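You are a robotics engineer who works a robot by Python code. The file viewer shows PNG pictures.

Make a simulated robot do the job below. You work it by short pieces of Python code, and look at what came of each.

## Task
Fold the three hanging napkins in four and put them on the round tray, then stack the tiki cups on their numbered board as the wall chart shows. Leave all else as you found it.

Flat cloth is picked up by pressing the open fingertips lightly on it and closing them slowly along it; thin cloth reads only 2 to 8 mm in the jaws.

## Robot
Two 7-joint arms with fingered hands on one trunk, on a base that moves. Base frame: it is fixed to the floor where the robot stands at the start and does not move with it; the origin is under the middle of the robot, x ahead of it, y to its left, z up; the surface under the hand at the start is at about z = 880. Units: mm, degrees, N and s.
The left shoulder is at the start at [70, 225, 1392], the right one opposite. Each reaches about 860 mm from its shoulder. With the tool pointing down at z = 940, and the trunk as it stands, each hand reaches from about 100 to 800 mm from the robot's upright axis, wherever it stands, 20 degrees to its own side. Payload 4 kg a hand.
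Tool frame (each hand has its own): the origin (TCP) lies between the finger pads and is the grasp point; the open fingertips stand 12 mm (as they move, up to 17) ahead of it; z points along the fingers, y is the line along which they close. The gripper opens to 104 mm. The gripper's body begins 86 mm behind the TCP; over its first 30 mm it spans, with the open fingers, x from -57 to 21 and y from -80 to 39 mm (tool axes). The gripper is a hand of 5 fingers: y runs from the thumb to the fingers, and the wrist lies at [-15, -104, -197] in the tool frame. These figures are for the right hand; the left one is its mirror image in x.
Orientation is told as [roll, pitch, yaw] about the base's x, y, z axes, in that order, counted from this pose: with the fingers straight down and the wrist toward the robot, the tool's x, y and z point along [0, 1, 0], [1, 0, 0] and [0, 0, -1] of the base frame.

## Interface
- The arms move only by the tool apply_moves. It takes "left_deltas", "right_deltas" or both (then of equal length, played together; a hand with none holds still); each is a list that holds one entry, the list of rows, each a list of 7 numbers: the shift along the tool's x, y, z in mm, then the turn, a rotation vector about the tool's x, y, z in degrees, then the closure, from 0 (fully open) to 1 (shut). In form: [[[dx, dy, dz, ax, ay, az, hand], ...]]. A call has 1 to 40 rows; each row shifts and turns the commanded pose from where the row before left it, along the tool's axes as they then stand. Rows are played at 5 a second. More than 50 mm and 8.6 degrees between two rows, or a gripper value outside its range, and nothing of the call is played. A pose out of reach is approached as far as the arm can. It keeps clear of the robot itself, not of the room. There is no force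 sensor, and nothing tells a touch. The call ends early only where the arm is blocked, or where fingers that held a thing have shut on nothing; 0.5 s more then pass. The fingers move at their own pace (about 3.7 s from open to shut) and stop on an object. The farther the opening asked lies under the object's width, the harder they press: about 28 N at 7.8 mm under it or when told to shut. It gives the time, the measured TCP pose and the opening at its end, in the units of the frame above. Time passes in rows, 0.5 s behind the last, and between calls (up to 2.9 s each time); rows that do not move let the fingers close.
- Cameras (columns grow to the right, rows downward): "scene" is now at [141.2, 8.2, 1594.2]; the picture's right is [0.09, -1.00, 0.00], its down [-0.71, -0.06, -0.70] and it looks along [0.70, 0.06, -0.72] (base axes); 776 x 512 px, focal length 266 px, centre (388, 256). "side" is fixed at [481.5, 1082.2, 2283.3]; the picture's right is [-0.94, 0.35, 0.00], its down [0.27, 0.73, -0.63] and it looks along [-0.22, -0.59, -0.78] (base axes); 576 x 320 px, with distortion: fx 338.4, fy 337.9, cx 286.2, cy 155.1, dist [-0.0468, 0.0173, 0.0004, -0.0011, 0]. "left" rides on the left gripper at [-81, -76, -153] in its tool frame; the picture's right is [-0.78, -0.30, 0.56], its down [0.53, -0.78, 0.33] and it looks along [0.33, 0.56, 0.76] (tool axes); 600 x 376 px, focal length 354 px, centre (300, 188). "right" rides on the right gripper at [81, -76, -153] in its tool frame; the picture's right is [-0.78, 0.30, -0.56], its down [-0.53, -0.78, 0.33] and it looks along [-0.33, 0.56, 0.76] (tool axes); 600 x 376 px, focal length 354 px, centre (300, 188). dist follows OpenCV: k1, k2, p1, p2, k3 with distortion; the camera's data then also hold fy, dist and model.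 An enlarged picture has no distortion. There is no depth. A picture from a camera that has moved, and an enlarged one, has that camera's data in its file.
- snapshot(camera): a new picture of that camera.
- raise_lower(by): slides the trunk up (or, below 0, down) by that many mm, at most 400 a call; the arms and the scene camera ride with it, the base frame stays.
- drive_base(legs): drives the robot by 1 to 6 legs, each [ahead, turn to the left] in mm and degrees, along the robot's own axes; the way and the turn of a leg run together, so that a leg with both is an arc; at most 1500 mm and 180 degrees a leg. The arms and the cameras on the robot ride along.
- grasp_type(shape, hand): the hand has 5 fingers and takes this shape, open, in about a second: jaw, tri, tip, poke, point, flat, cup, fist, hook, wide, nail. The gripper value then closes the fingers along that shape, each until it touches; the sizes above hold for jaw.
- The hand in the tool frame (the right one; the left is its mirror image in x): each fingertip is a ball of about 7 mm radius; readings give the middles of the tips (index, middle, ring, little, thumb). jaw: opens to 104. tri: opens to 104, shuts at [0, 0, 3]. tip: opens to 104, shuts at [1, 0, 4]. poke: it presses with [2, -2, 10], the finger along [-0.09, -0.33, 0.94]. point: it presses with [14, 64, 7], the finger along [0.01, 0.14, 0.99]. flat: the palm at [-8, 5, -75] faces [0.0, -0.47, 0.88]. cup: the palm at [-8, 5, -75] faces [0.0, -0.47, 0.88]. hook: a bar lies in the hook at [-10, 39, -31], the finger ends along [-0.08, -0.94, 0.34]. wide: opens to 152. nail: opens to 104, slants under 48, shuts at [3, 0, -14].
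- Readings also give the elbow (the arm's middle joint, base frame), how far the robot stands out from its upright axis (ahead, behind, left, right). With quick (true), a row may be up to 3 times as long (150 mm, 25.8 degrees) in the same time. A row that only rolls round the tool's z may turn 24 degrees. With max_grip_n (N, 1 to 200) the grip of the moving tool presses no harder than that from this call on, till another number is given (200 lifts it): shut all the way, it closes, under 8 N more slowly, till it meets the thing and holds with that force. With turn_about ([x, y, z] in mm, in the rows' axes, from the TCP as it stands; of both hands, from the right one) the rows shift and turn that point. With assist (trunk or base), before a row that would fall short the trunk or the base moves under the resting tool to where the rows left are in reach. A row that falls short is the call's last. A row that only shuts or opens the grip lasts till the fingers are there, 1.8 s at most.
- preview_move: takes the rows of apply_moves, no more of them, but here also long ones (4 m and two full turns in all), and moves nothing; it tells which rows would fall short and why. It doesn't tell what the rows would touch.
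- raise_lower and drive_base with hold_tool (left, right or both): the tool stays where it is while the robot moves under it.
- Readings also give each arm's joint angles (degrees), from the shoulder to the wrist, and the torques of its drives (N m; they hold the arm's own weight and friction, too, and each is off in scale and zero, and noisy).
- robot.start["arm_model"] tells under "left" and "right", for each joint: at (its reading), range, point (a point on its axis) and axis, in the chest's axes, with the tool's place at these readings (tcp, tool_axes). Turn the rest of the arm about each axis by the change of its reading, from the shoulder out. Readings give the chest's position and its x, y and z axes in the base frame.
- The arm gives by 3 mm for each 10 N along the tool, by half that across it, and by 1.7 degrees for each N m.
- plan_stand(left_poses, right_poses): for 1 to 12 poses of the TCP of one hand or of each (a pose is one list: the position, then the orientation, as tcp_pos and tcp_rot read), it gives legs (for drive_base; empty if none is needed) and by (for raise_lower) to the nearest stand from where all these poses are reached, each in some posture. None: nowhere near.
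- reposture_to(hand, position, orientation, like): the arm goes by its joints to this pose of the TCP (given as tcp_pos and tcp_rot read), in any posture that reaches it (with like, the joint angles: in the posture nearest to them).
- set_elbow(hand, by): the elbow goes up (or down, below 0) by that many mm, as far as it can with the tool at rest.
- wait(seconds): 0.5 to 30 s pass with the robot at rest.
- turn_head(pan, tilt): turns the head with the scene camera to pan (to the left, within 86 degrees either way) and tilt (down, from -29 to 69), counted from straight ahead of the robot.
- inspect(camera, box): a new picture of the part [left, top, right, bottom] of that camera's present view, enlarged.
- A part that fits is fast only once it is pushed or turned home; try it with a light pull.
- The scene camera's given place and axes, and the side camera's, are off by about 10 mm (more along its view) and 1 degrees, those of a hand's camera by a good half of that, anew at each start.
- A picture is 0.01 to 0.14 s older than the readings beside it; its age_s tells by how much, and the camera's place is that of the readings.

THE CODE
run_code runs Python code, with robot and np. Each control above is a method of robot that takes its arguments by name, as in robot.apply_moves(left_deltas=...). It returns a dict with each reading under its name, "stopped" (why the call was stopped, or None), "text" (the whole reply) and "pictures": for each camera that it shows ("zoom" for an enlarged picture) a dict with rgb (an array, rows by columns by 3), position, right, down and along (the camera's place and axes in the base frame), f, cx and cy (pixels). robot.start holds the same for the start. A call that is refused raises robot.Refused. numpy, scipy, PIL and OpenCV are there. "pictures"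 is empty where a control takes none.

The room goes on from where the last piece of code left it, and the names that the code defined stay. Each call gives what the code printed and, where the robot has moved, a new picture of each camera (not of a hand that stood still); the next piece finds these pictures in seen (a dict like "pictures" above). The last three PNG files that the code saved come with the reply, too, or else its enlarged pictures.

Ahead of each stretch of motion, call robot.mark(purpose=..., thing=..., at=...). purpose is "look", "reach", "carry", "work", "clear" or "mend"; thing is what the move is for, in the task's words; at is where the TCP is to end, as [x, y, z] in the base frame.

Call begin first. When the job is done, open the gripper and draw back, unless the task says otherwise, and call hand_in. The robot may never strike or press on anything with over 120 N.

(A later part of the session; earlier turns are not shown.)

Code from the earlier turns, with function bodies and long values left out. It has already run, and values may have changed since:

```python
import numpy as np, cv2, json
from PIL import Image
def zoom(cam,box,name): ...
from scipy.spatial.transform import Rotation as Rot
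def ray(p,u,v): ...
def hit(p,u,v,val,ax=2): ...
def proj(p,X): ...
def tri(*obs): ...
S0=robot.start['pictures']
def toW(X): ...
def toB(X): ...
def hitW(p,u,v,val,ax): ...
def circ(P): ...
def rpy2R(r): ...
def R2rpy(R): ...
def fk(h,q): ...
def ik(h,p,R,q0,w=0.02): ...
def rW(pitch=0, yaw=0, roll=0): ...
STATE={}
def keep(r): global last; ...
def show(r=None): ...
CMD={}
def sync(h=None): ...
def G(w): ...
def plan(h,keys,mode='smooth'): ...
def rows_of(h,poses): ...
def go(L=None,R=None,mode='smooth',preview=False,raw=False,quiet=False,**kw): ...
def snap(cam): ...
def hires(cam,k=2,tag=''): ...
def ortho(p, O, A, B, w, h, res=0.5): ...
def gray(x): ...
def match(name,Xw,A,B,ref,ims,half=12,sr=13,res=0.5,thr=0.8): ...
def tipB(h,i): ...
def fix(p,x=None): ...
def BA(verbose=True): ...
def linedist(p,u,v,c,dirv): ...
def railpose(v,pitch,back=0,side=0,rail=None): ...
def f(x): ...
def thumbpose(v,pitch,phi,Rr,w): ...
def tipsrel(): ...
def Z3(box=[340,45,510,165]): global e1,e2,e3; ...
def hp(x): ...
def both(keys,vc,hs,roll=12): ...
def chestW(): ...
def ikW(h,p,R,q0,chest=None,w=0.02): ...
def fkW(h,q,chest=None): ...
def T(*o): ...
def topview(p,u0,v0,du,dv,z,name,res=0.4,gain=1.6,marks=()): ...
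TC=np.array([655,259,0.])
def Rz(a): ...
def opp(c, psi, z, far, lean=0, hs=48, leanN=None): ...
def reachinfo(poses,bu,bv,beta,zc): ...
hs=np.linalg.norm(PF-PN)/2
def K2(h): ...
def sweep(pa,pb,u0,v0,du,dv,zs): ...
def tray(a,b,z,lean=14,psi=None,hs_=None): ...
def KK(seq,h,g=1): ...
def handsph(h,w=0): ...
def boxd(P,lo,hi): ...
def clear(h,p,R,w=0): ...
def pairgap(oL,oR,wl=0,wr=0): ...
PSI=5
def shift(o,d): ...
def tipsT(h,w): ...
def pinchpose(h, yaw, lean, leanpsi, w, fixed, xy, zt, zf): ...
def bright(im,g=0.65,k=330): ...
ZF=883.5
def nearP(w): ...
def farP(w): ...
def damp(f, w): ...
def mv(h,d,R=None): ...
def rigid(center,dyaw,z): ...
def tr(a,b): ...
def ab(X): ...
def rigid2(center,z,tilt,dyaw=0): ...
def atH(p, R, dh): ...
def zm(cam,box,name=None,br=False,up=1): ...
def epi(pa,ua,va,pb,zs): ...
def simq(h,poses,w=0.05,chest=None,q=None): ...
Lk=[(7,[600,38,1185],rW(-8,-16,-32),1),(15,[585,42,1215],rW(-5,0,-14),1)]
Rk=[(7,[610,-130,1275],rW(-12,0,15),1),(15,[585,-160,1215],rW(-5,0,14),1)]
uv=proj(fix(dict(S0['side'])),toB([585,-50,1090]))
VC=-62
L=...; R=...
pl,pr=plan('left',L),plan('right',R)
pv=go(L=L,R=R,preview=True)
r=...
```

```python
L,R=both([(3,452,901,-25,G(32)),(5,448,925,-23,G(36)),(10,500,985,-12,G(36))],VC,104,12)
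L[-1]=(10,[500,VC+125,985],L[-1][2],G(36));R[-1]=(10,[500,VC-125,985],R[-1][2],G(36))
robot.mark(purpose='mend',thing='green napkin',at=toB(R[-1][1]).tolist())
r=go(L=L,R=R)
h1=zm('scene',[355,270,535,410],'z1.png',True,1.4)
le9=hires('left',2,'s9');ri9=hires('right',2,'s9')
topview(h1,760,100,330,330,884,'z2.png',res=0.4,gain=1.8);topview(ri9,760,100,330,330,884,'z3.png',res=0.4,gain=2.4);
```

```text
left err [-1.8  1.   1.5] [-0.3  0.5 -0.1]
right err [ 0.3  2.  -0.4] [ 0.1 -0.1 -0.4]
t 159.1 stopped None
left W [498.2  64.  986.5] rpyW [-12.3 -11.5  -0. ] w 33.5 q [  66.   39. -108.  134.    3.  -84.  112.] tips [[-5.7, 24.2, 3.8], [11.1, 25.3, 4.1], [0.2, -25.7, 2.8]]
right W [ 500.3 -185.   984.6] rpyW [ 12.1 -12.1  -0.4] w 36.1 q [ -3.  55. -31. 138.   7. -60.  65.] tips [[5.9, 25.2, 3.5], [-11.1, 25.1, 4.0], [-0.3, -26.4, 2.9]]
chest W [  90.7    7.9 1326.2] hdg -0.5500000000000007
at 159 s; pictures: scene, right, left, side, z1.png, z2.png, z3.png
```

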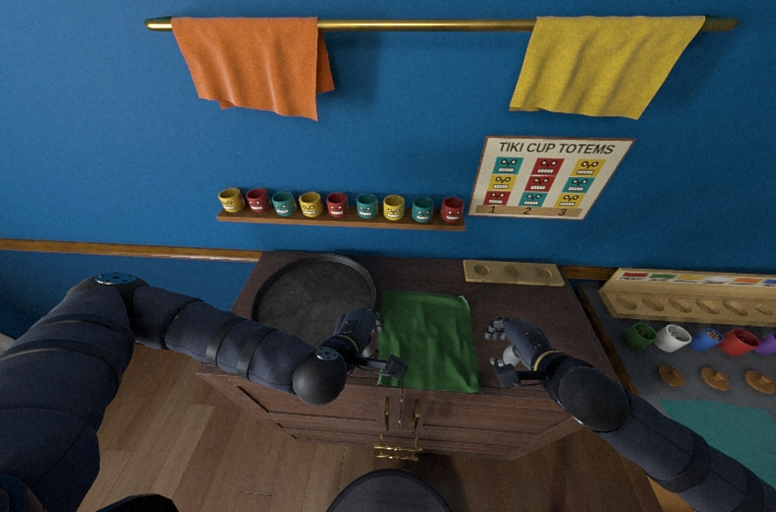

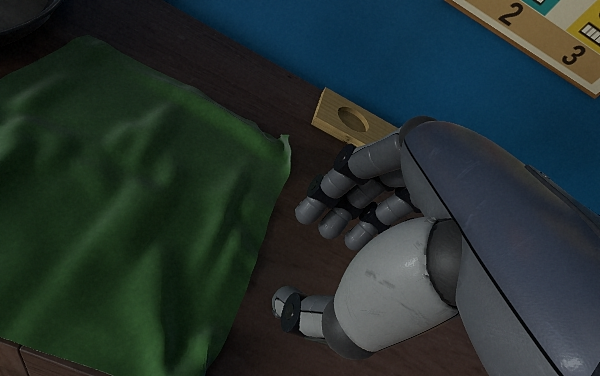

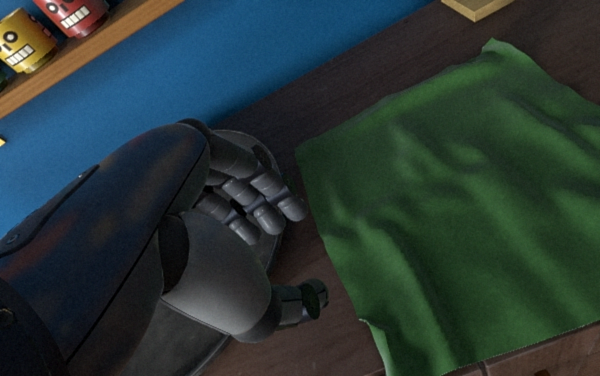

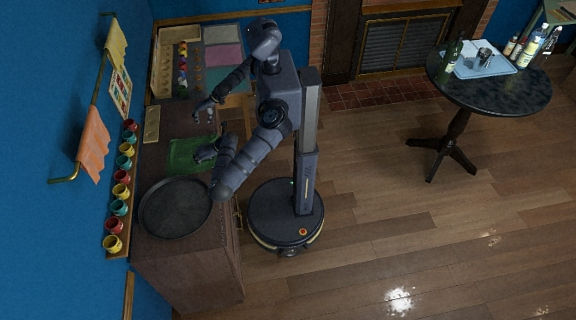

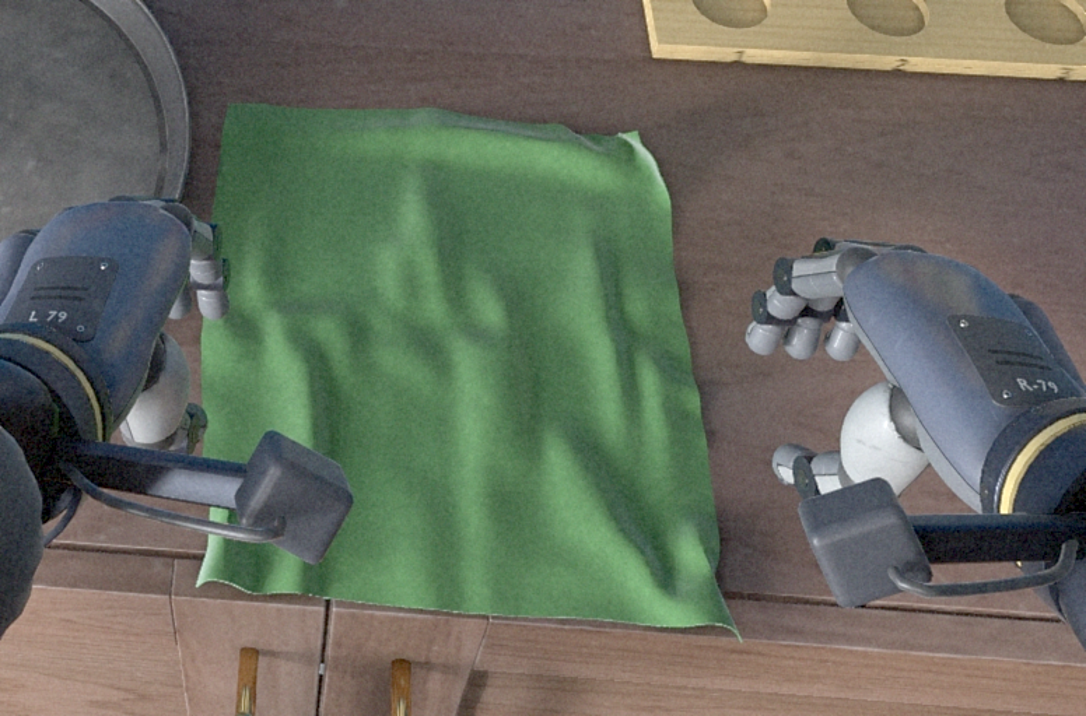

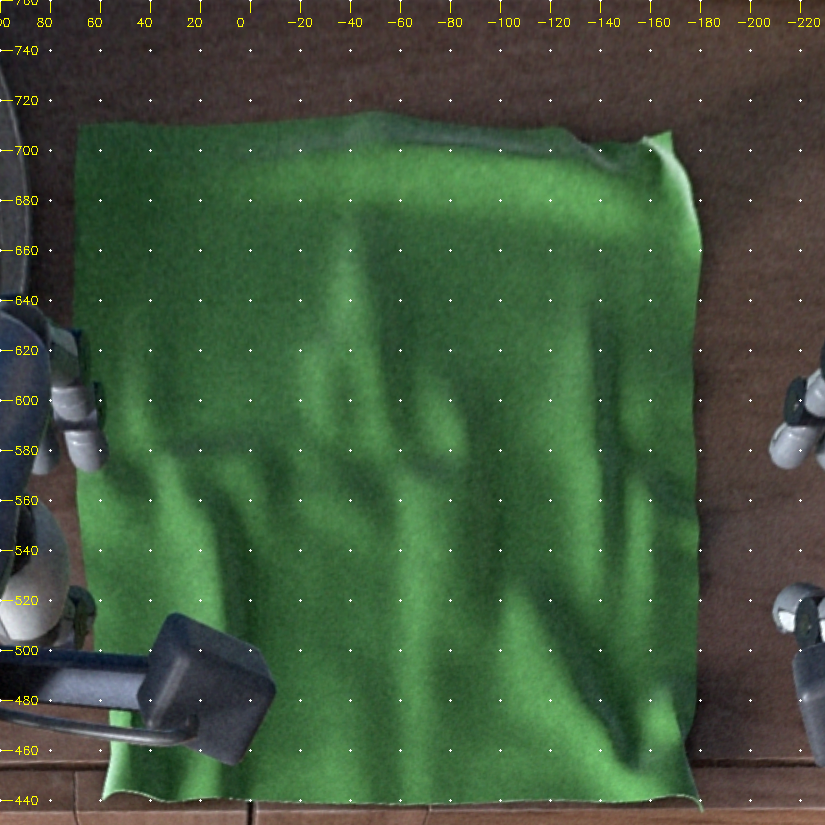

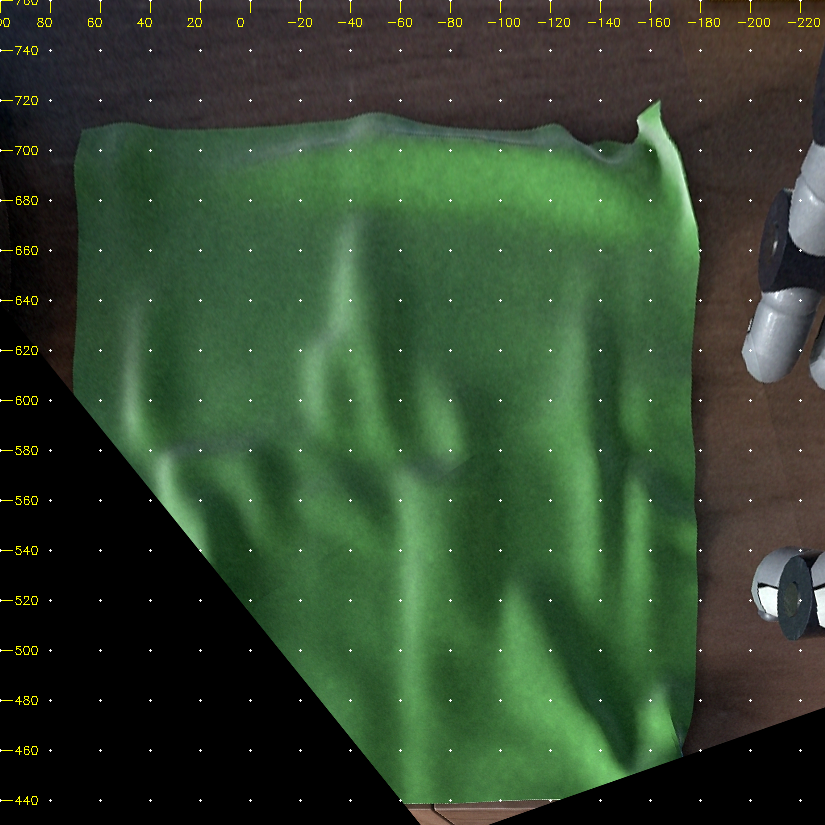

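```python
def flatpinch(h,Rb,w,xy,zb,dz=0.0):
    # Rb: wanted orientation; tilt it about the tool's x so thumb and lowest finger are level; undersides at zb
    I,M,Tb=tipsT(h,w);best=None
    for t in np.linspace(-20,20,161):
        R=Rb@Rot.from_euler('x',t,degrees=True).as_matrix()
        e=abs(min((R@I)[2],(R@M)[2])-(R@Tb)[2]-dz)
        if best is None or e<best[0]: best=(e,R)
    R=best[1];p=np.array([xy[0],xy[1],0.])-R@[0,-0.4,3.5];p[2]=zb+7-(R@Tb)[2]
    return p,R
ZT=881
def pinch_keys(h,Rb,xy,zb,w,n0,lift=None,comp=(0,0,0)):
    p,R=flatpinch(h,Rb,w,xy,zb);p=p-np.array(comp)
    K=[(n0,p+[0,0,20],R,G(w)),(n0+2,p+[0,0,4],R,G(w)),(n0+3,p,R,G(w)),(n0+4,p,R,G(w))]
    m=int(np.ceil(w/4.5));K+=[(n0+4+m,p,R,1),(n0+6+m,p,R,1)]
    return K
Lk=pinch_keys('left',rW(0,0,-11),(575,44),ZT-1.6,33,7,comp=(-1,0.5,1));Rk=pinch_keys('right',rW(0,0,11),(575,-154),ZT-1.6,33,7,comp=(0,1,-0.4))
print(Lk[2][1],R2rpy(Lk[2][2]),pairgap(Lk[2][1:3],Rk[2][1:3],33,33),clear('left',*Lk[2][1:3],33))
robot.mark(purpose='reach',thing='green napkin',at=toB(Rk[2][1]).tolist())
r=go(L=Lk,R=Rk,max_grip_n=15);Z3([355,270,535,410])
```

```text
[576.2  44.2 889.9] [-11.   -3.7   0.7] 16 (201, 236, -5)
left err [-1.1  1.1  3.3] [ 0.  -0.  -0.1]
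right err [0.6 1.5 1.7] [ 0.1 -0.3 -0.3]
t 165.8 stopped None
left W [575.1  45.2 893.2] rpyW [-11.   -3.7   0.6] w 3.9 q [  64.   31. -107.  108.   12.  -65.  109.] tips [[-6.1, 8.3, 3.7], [9.5, 7.1, 1.5], [-0.7, 0.6, -1.8]]
right W [ 575.8 -154.1  893. ] rpyW [11.1 -4.  -1. ] w 3.4 q [ 12.  38. -40. 112.  12. -59.  55.] tips [[6.1, 6.6, 3.8], [-10.1, 6.2, 1.8], [0.2, 0.4, -0.3]]
chest W [  90.2    8.  1325.3] hdg -0.5500000000000007
at 166 s; pictures: scene, right, left, side, z1.png, z2.png, z3.png
```

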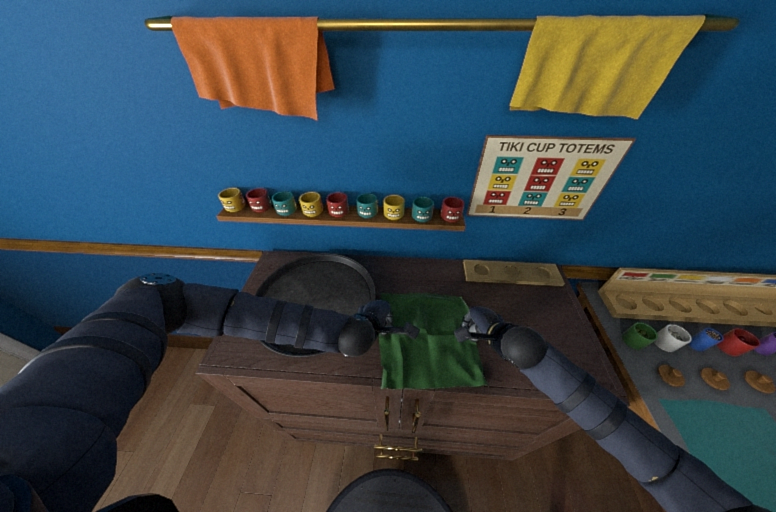

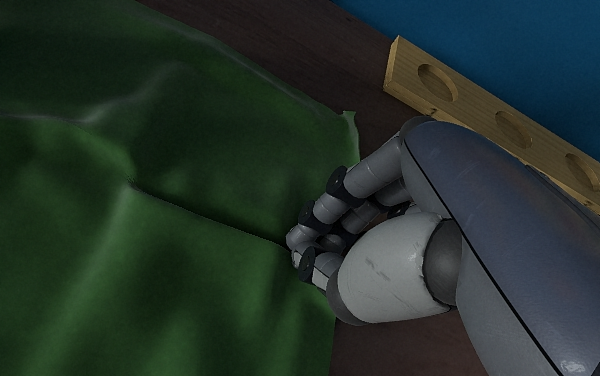

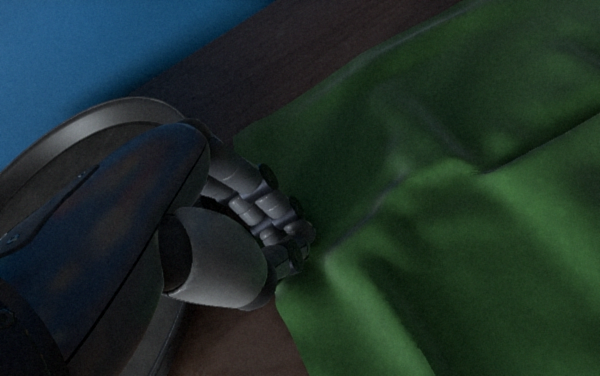

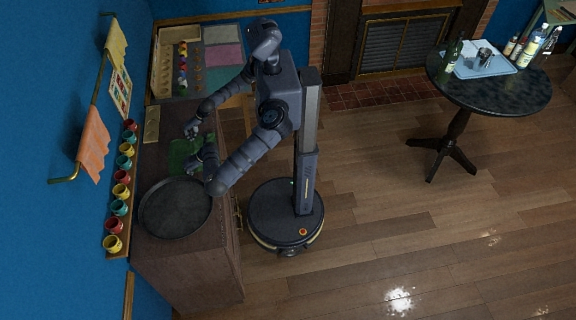

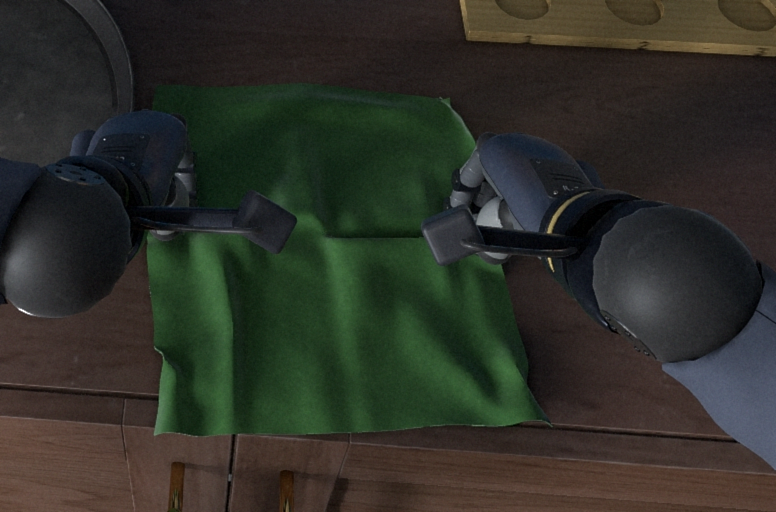

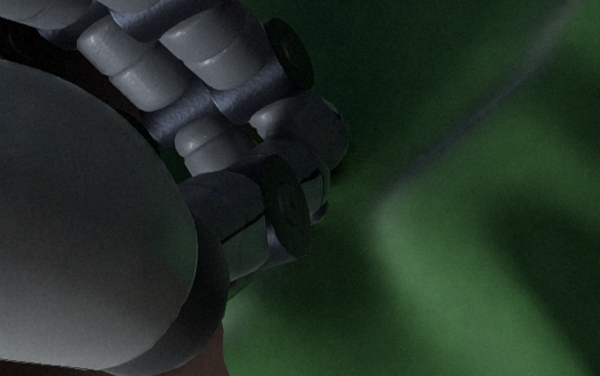

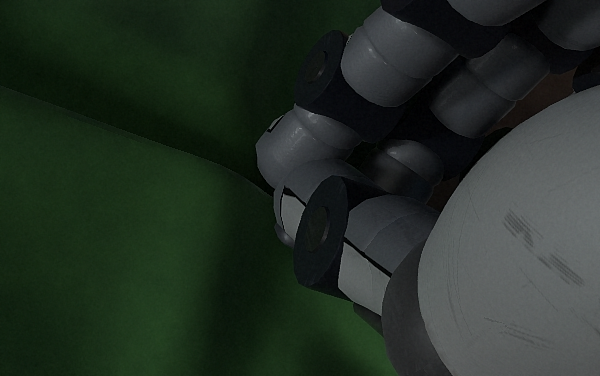

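```python
show()
```

```text
t 165.8 stopped None
left W [575.1  45.2 893.2] rpyW [-11.   -3.7   0.6] w 3.9 q [  64.   31. -107.  108.   12.  -65.  109.] tips [[-6.1, 8.3, 3.7], [9.5, 7.1, 1.5], [-0.7, 0.6, -1.8]]
right W [ 575.8 -154.1  893. ] rpyW [11.1 -4.  -1. ] w 3.4 q [ 12.  38. -40. 112.  12. -59.  55.] tips [[6.1, 6.6, 3.8], [-10.1, 6.2, 1.8], [0.2, 0.4, -0.3]]
chest W [  90.2    8.  1325.3] hdg -0.5500000000000007
at 166 s; pictures: none, as the robot has not moved
```

```python
print(hs,PSI,TC,ZT,ZF)
r=robot.snapshot(camera='scene');print(r.keys())
```

```text
48.234453453936844 5 [655. 259.   0.] 881 883.5
dict_keys(['stopped', 'text', 'taken', 'pictures'])
at 166 s; pictures: none, as the robot has not moved
```

```python
Z3([300,150,560,320])
```

```text
at 166 s; pictures: z1.png, z2.png, z3.png
```

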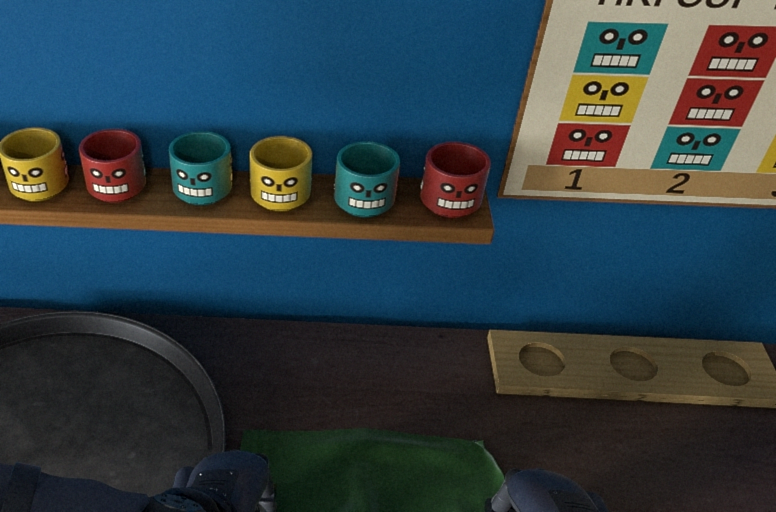

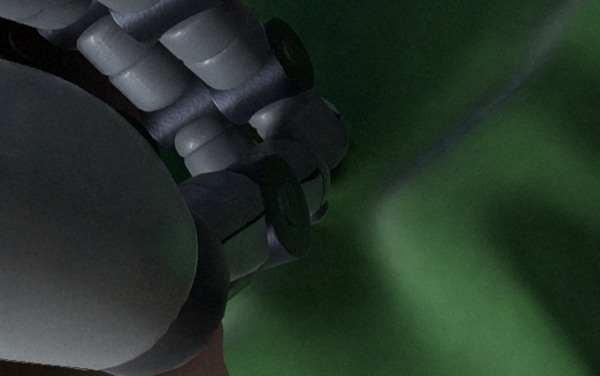

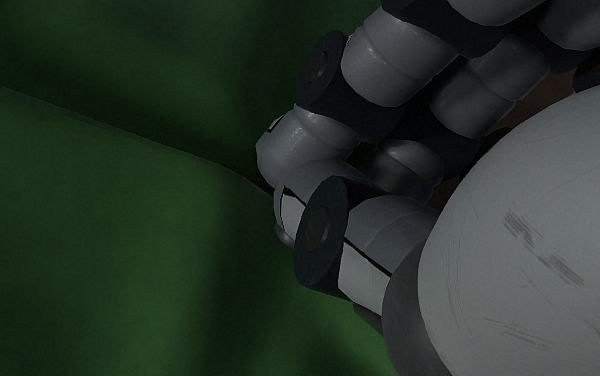

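```python
print(CMD['left']['p'],CMD['right']['p'])
robot.mark(purpose='carry',thing='green napkin',at=toB(CMD['left']['p']+[0,0,35]).tolist())
r=go(L=[(5,CMD['left']['p']+[0,0,35],None,1)],R=[(5,CMD['right']['p']+[0,0,35],None,1)])
Z3([300,200,560,370])
```

```text
[576.2  44.2 889.9] [ 575.2 -155.7  891.3]
left err [-2.1  0.9  0.8] [-0.1  0.3 -0.1]
right err [-0.6  1.5 -0.8] [ 0.1 -0.  -0.3]
STOPPED stopped in row 5 (right hand): the held thing left the tool; the commanded pose is now the measured one
t 167.1 stopped stopped in row 5 (right hand): the held thing left the tool; the commanded pose is now the measured one
left W [574.   45.1 925.7] rpyW [-11.1  -3.4   0.6] w 0.0 q [  68.   32. -106.  112.   16.  -68.  108.] tips [[-5.9, 5.0, 3.4], [11.0, 5.5, 2.5], [1.1, -4.3, 3.7]]
right W [ 574.6 -154.1  925.5] rpyW [11.1 -3.7 -1. ] w 0.0 q [ 14.  40. -39. 117.  15. -65.  54.] tips [[5.7, 5.5, 4.0], [-11.2, 4.4, 3.4], [0.6, -3.9, 2.0]]
chest W [  90.6    7.8 1326.3] hdg -0.5500000000000007
at 167 s; pictures: scene, right, left, side, z1.png, z2.png, z3.png
```

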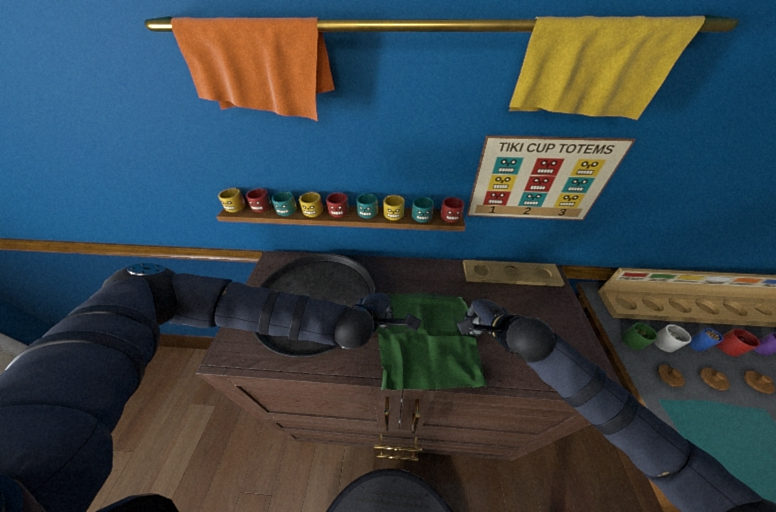

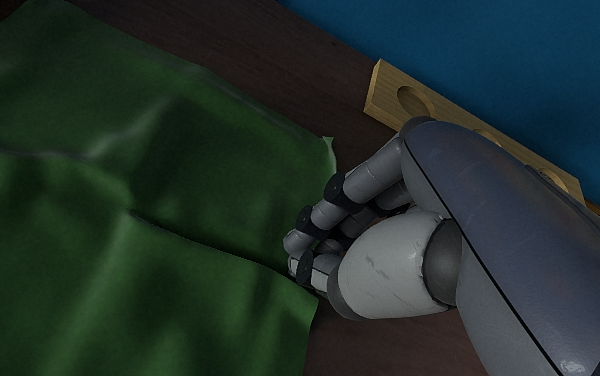

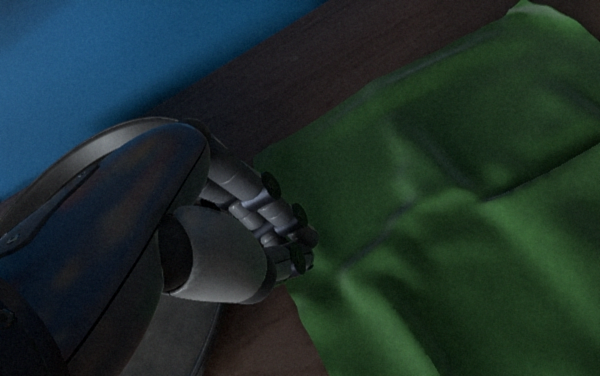

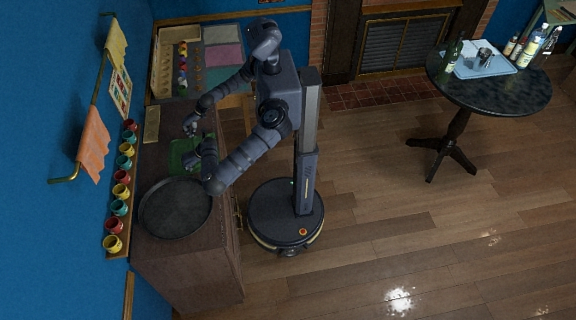

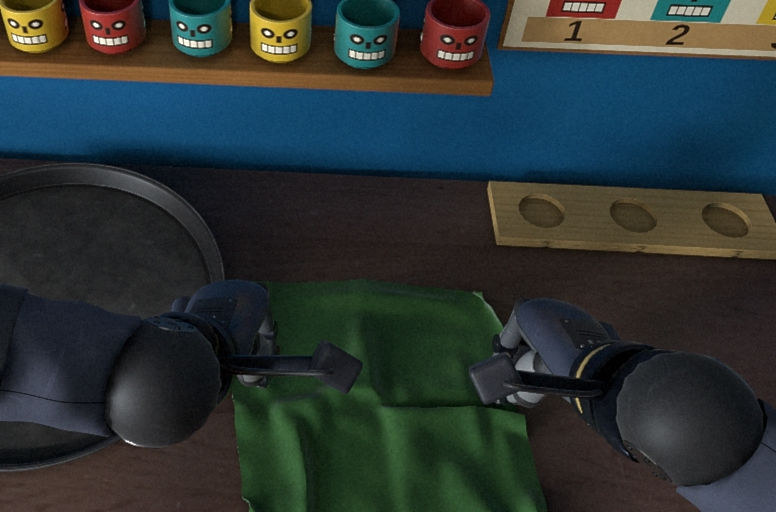

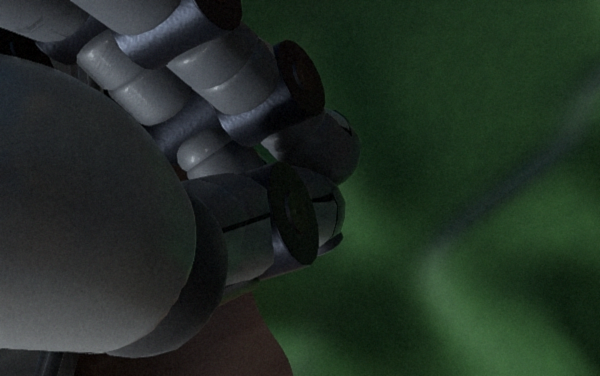

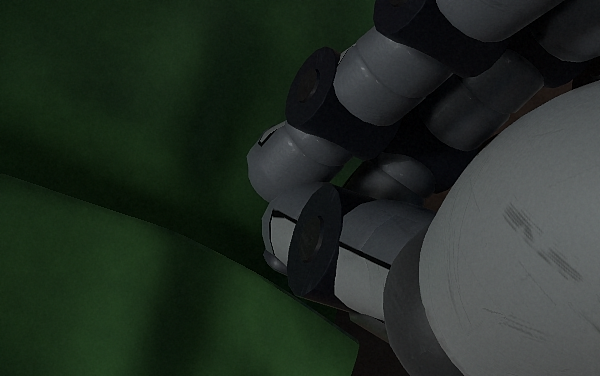

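```python
sync()
pS=zm('scene',[350,275,520,400],'a.png',br=True)
topview(pS,740,110,330,330,883,'t1.png',res=0.4,gain=2.0,marks=[CMD['left']['p'],CMD['right']['p']])
pR=hires('right',2);pL=hires('left',2)
a=topview(pL,740,110,330,330,883,None,res=0.5,gain=1.7);b=topview(pR,740,110,330,330,883,None,res=0.5,gain=2.2)
Image.fromarray(np.hstack([a,b])).save('t2.png')
```

```text
at 167 s; pictures: a.png, t1.png, t2.png
```

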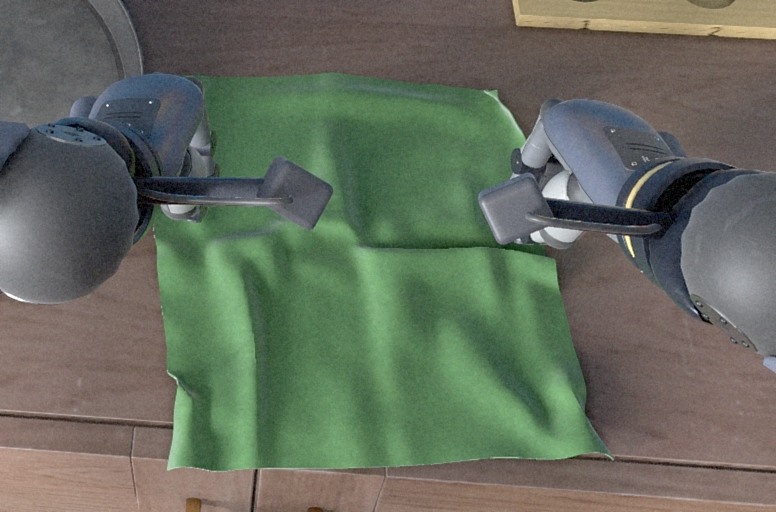

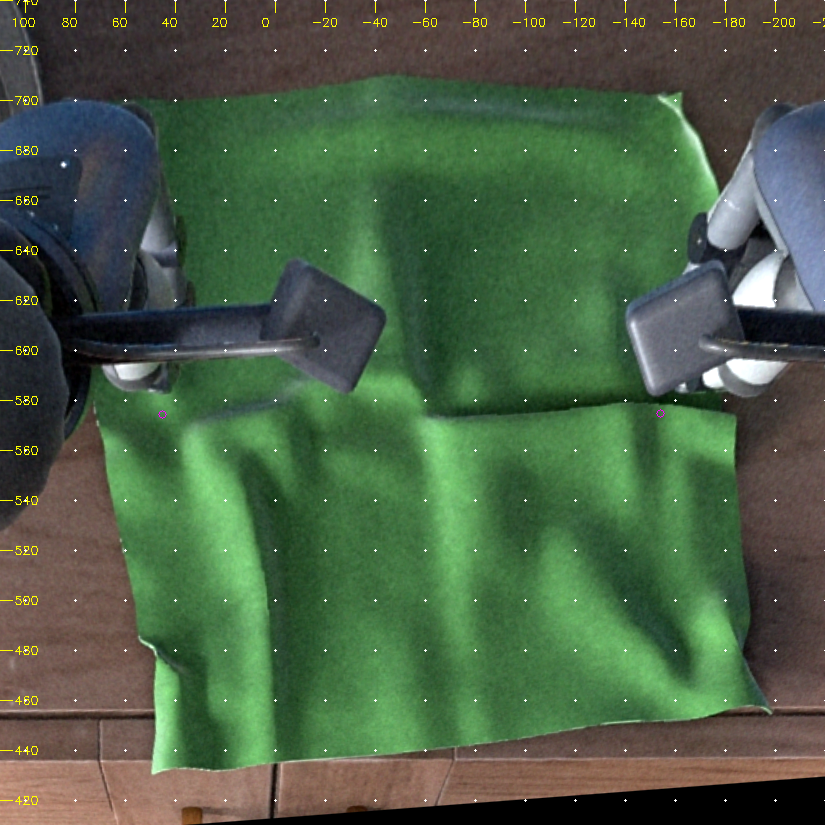

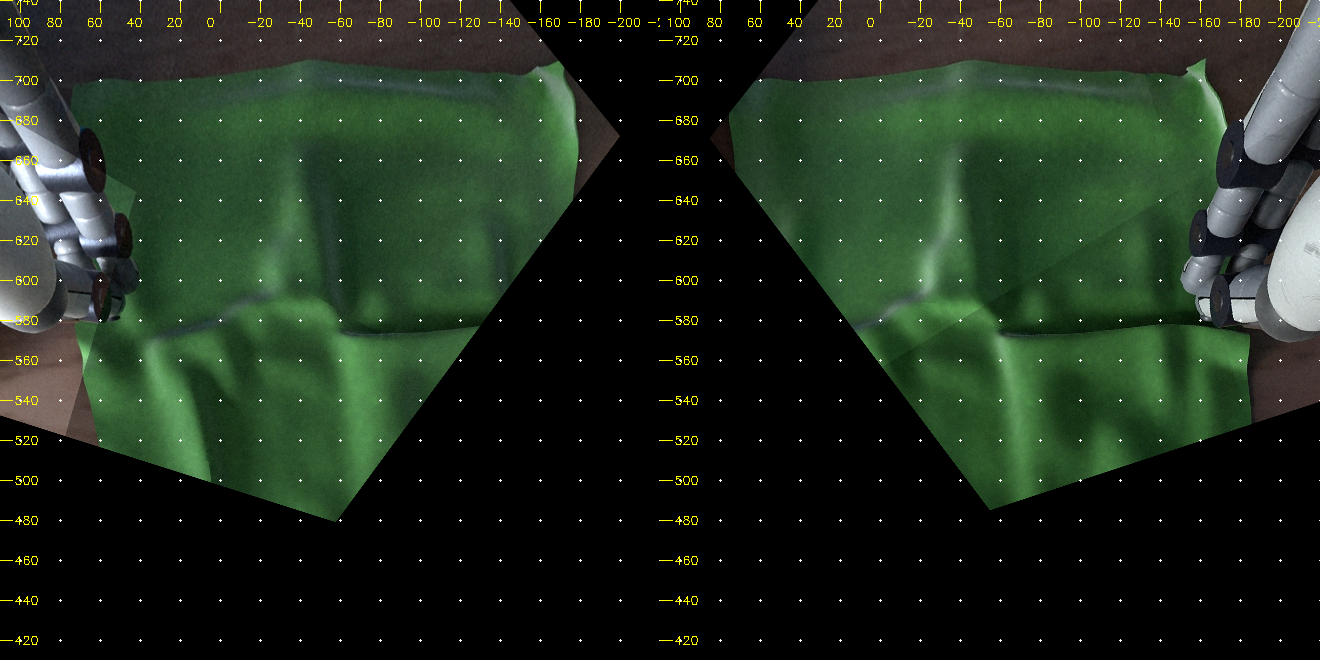

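```python
w=52
oL=flatpinch('left',Rz(4)@rW(-3,0,-5),w,(565,42),883.4+14)
oR=flatpinch('right',Rz(4)@rW(-3,0,5),w,(579.5,-156),883.4+14)
print(oL[0],R2rpy(oL[1]),oR[0],R2rpy(oR[1]),pairgap(oL,oR,w,w),clear('left',oL[0]-[0,0,16],oL[1],w))
print(pairgap((CMD['left']['p'],CMD['left']['R']),(CMD['right']['p'],CMD['right']['R'])))
go(L=[(9,oL[0],oL[1],G(w))],R=[(9,oR[0],oR[1],G(w))],preview=True);
```

```text
[565.3  42.3 908.4] [-5.  -1.8  3.9] [ 579.8 -156.3  908.4] [ 5.  -1.8  4.1] -19 (205, 240, -1)
16
rows 9 {'left': (np.float64(2.8), np.float64(1.0)), 'right': (np.float64(2.6), np.float64(1.2))}
every row is in reach
left fingertips at the last pose, as now bent (base frame): [[569.0, -59.0, 905.0], [572.0, -42.0, 905.0], [570.0, -26.0, 906.0], [575.0, -10.0, 917.0], [561.0, -51.0, 905.0]]
right fingertips at the last pose, as now bent (base frame): [[551.0, -245.0, 905.0], [549.0, -262.0, 905.0], [547.0, -279.0, 906.0], [547.0, -295.0, 917.0], [542.0, -250.0, 906.0]]
at 167 s; pictures: scene, side
```

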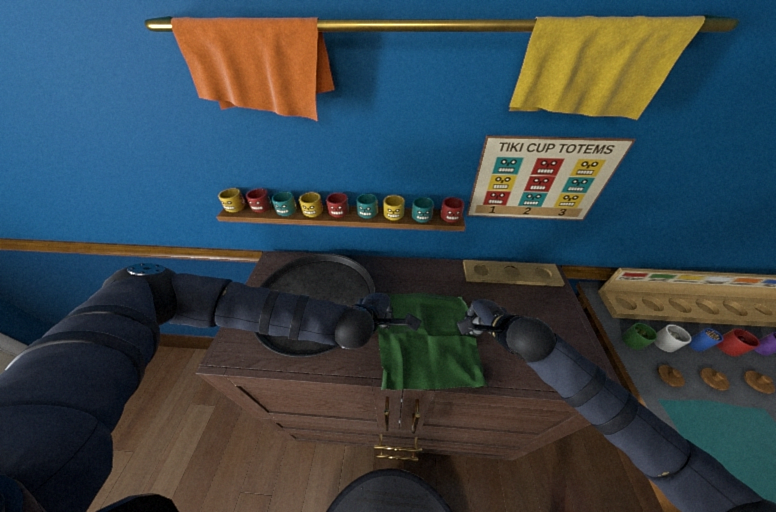

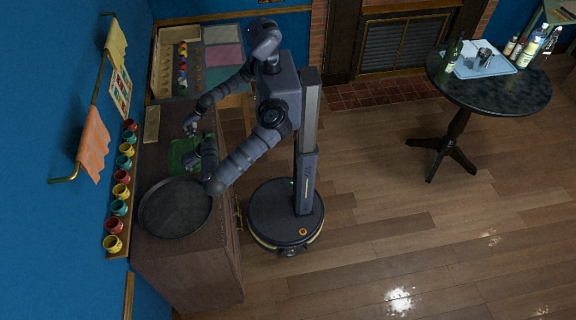

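```python
oL=flatpinch('left',Rz(4)@rW(-3,0,-5),w,(565,37),883.4+8)
oR=flatpinch('right',Rz(4)@rW(-3,0,5),w,(579.5,-157),883.4+8)
print(clear('left',oL[0]-[0,0,11],oL[1],w),clear('left',oL[0]-[0,0,11],oL[1],0))
robot.mark(purpose='mend',thing='green napkin',at=toB(oL[0]).tolist())
r=go(L=[(10,oL[0],oL[1],G(w))],R=[(10,oR[0],oR[1],G(w))])
def tipsW(h): return np.array([toW(tipB(h,i)) for i in range(5)]).round(1)
for h in ('left','right'): print(h,STATE[h]['tips'].tolist(),tipsW(h).tolist())
```

```text
(206, 240, 3) (208, 255, 9)
left err [ 0.   0.1 -0.4] [-0.1  0.1 -0.3]
right err [ 0.2 -0.2 -0.2] [ 0.  -0.   0.1]
t 169.5 stopped None
left W [565.3  37.4 902. ] rpyW [-5.1 -1.6  3.6] w 50.7 q [  66.   26. -106.  108.   19.  -75.  107.] tips [[-6.4, 32.7, 4.3], [10.9, 32.8, 3.8], [1.3, -33.8, 2.4]]
right W [ 580.  -157.5  902.2] rpyW [ 5.  -1.8  4.2] w 51.0 q [ 17.  38. -43. 112.  16. -65.  48.] tips [[6.6, 33.0, 4.2], [-10.7, 33.3, 4.0], [0.2, -34.4, 3.4]]
chest W [  90.8    7.6 1326.3] hdg -0.5500000000000007
left [[-6.4, 32.7, 4.3], [10.9, 32.8, 3.8], [26.7, 32.2, -0.1], [41.6, 35.2, -12.2], [1.3, -33.8, 2.4]] [[598.4, 32.7, 899.2], [597.5, 50.0, 898.2], [595.8, 66.0, 900.6], [597.5, 82.0, 911.4], [531.6, 36.4, 898.6]]
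right [[6.6, 33.0, 4.2], [-10.7, 33.3, 4.0], [-27.4, 33.4, 0.3], [-43.7, 35.1, -11.6], [0.2, -34.4, 3.4]] [[612.5, -148.1, 899.6], [614.1, -165.3, 898.3], [615.4, -182.2, 900.6], [618.0, -199.4, 911.0], [545.8, -159.5, 897.8]]
at 170 s; pictures: scene, right, left, side
```

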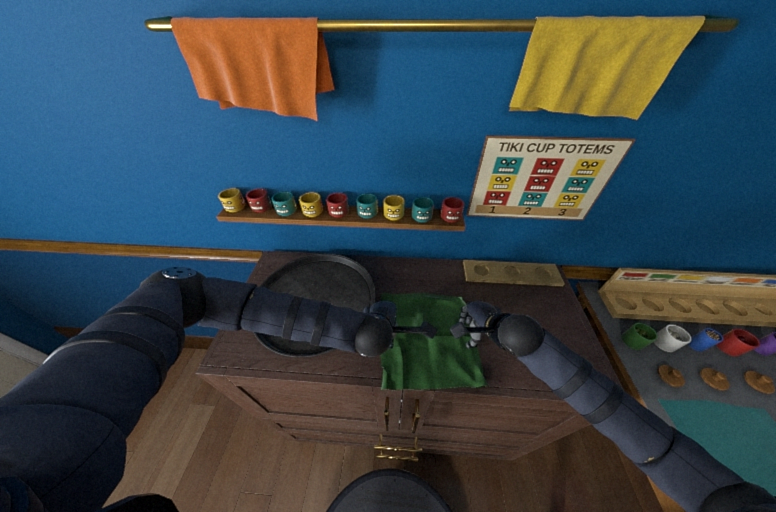

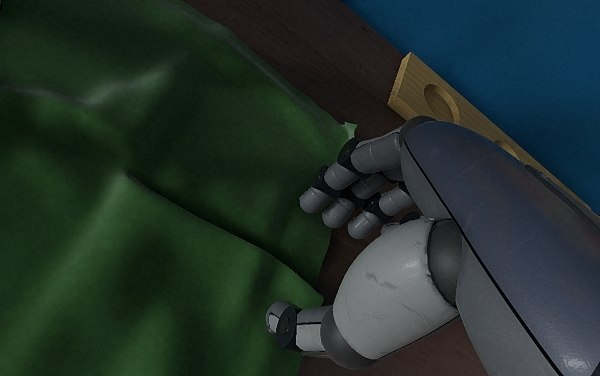

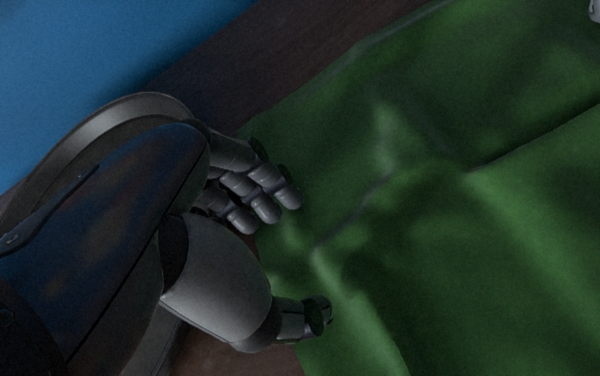

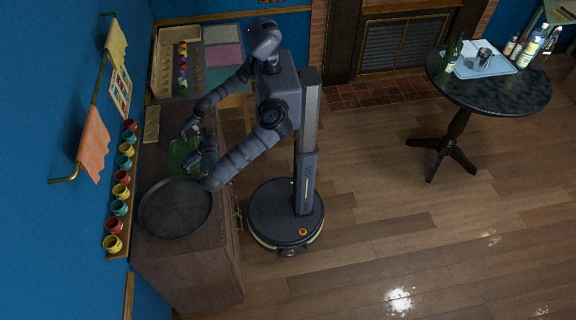

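```python
pL0=oL[0]-[0,0,10.3];pR0=oR[0]-[0,0,10.5]
robot.mark(purpose='mend',thing='green napkin',at=toB(pL0).tolist())
r=go(L=[(3,pL0,None,G(w)),(4,pL0,None,G(w)),(10,pL0,None,G(26))],R=[(3,pR0,None,G(w)),(4,pR0,None,G(w)),(10,pR0,None,G(26))],mode='lin',max_grip_n=15)
for h in ('left','right'): print(h,STATE[h]['tips'].tolist(),tipsW(h).tolist())
pS=zm('scene',[350,275,520,400])
topview(pS,740,110,330,330,883,'t1.png',res=0.4,gain=2.0,marks=[CMD['left']['p'],CMD['right']['p']])
zm('left',[160,140,430,350],'z2.png',br=True);zm('right',[170,140,440,350],'z3.png',br=True);
```

```text
left err [-0.2 -0.2 -0. ] [-0.1  0.1 -0.3]
right err [ 0.  -0.4 -0.3] [ 0.  -0.   0.1]
t 172.9 stopped None
left W [565.1  37.2 892.1] rpyW [-5.1 -1.6  3.6] w 20.5 q [  64.   26. -107.  107.   18.  -75.  108.] tips [[-6.1, 15.1, 3.7], [10.7, 16.7, 3.4], [-1.5, -8.6, 1.1]]
right W [ 579.8 -157.7  891.6] rpyW [ 5.  -1.8  4.2] w 19.0 q [ 16.  38. -43. 111.  15. -63.  48.] tips [[6.4, 13.9, 2.9], [-11.2, 17.0, 2.9], [0.6, -5.6, -0.2]]
chest W [  90.8    7.7 1326.3] hdg -0.5500000000000007
left [[-6.1, 15.1, 3.7], [10.7, 16.7, 3.4], [27.0, 14.9, 0.5], [41.4, 17.4, -11.5], [-1.5, -8.6, 1.1]] [[580.7, 31.7, 889.4], [581.2, 48.6, 888.2], [578.4, 64.9, 889.6], [579.6, 80.4, 900.4], [556.7, 35.0, 890.9]]
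right [[6.4, 13.9, 2.9], [-11.2, 17.0, 2.9], [-27.4, 15.4, 0.1], [-41.7, 17.7, -12.7], [0.6, -5.6, -0.2]] [[593.3, -150.1, 889.7], [597.7, -167.3, 888.3], [597.2, -183.8, 889.6], [600.3, -199.0, 901.2], [574.2, -157.5, 891.7]]
at 174 s; pictures: scene, right, left, side, t1.png, z2.png, z3.png
```

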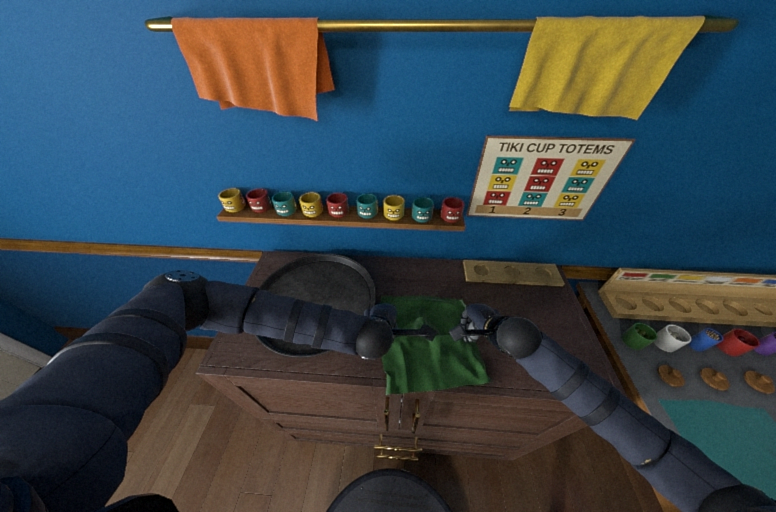

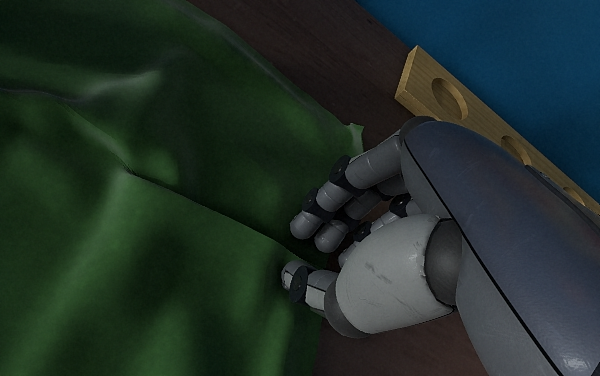

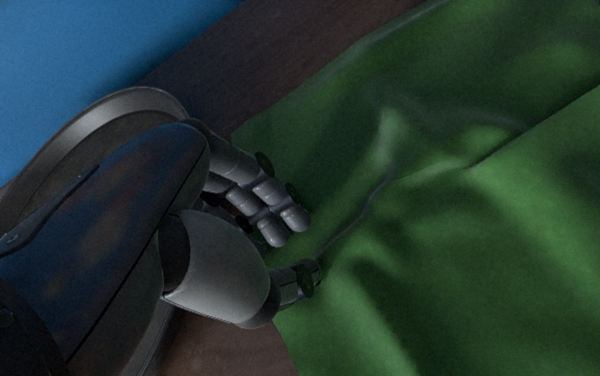

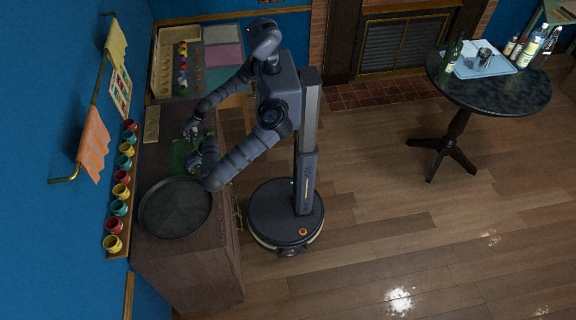

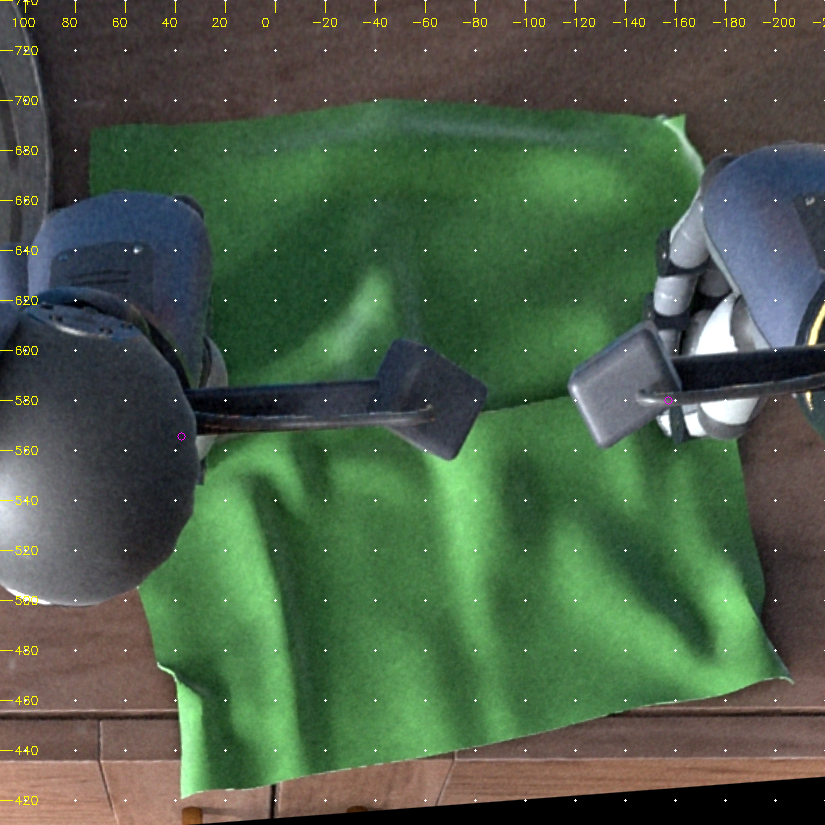

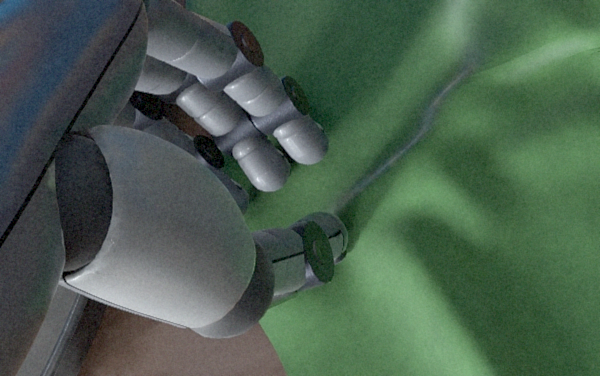

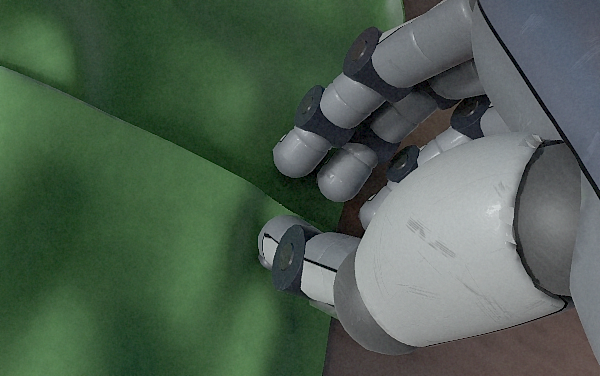

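```python
a1=zm('right',[230,190,380,330],'z1.png',br=True,up=1.5)
a2=zm('left',[430,0,600,190],'z2.png',br=True,up=1.5)
a3=zm('scene',[430,310,500,360],'z3.png',br=True)
print(a1['rgb'].shape,a2['rgb'].shape,a3['rgb'].shape)
```

```text
(376, 600, 3) (376, 600, 3) (512, 776, 3)
at 174 s; pictures: z1.png, z2.png, z3.png
```

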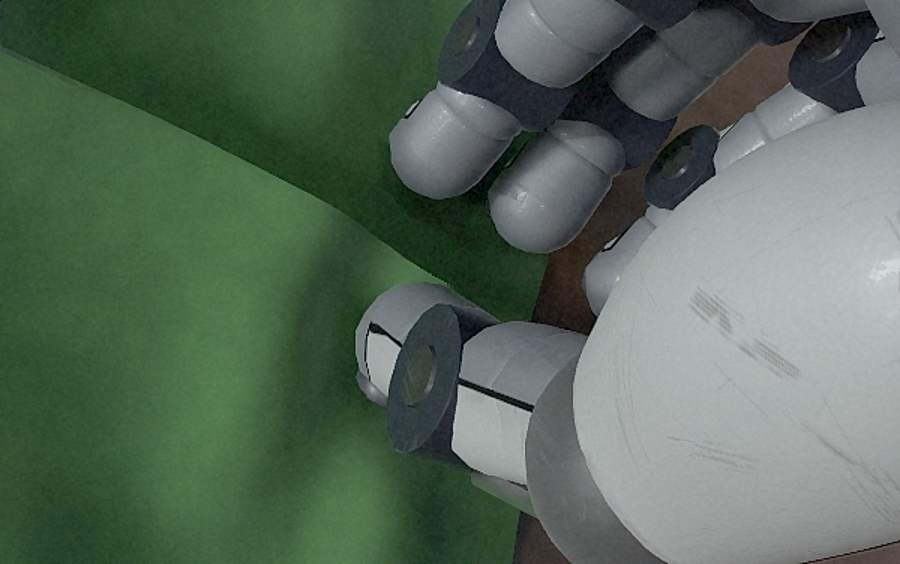

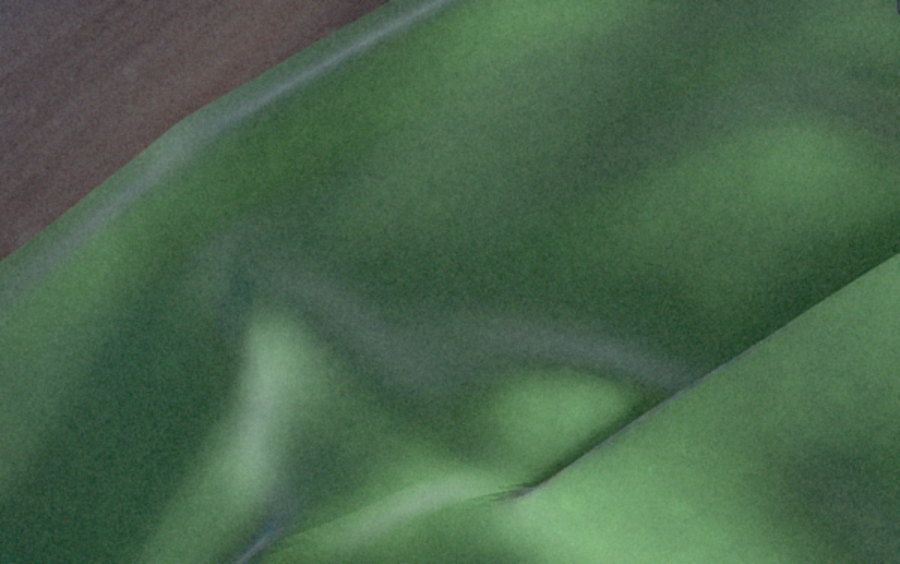

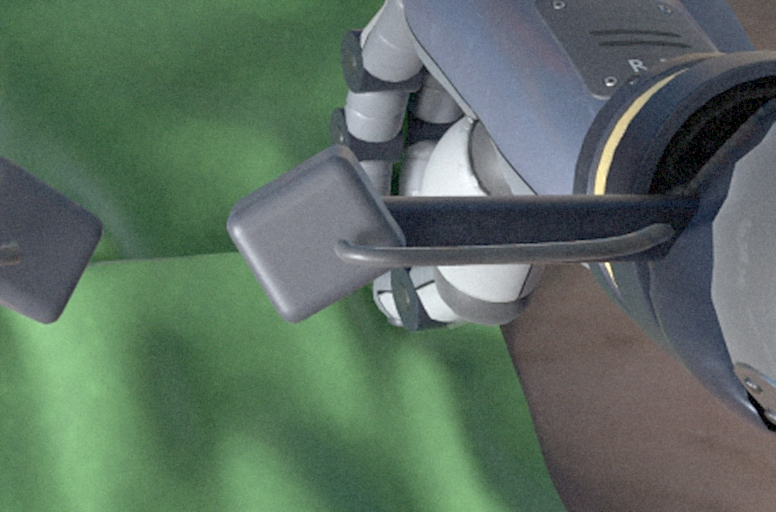

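```python
a1=zm('scene',[375,355,440,400],'z1.png',br=True)
a2=zm('scene',[430,355,495,400],'z2.png',br=True)
a3=zm('right',[230,70,400,190],'z3.png',br=True,up=1.5)
```

```text
at 174 s; pictures: z1.png, z2.png, z3.png
```

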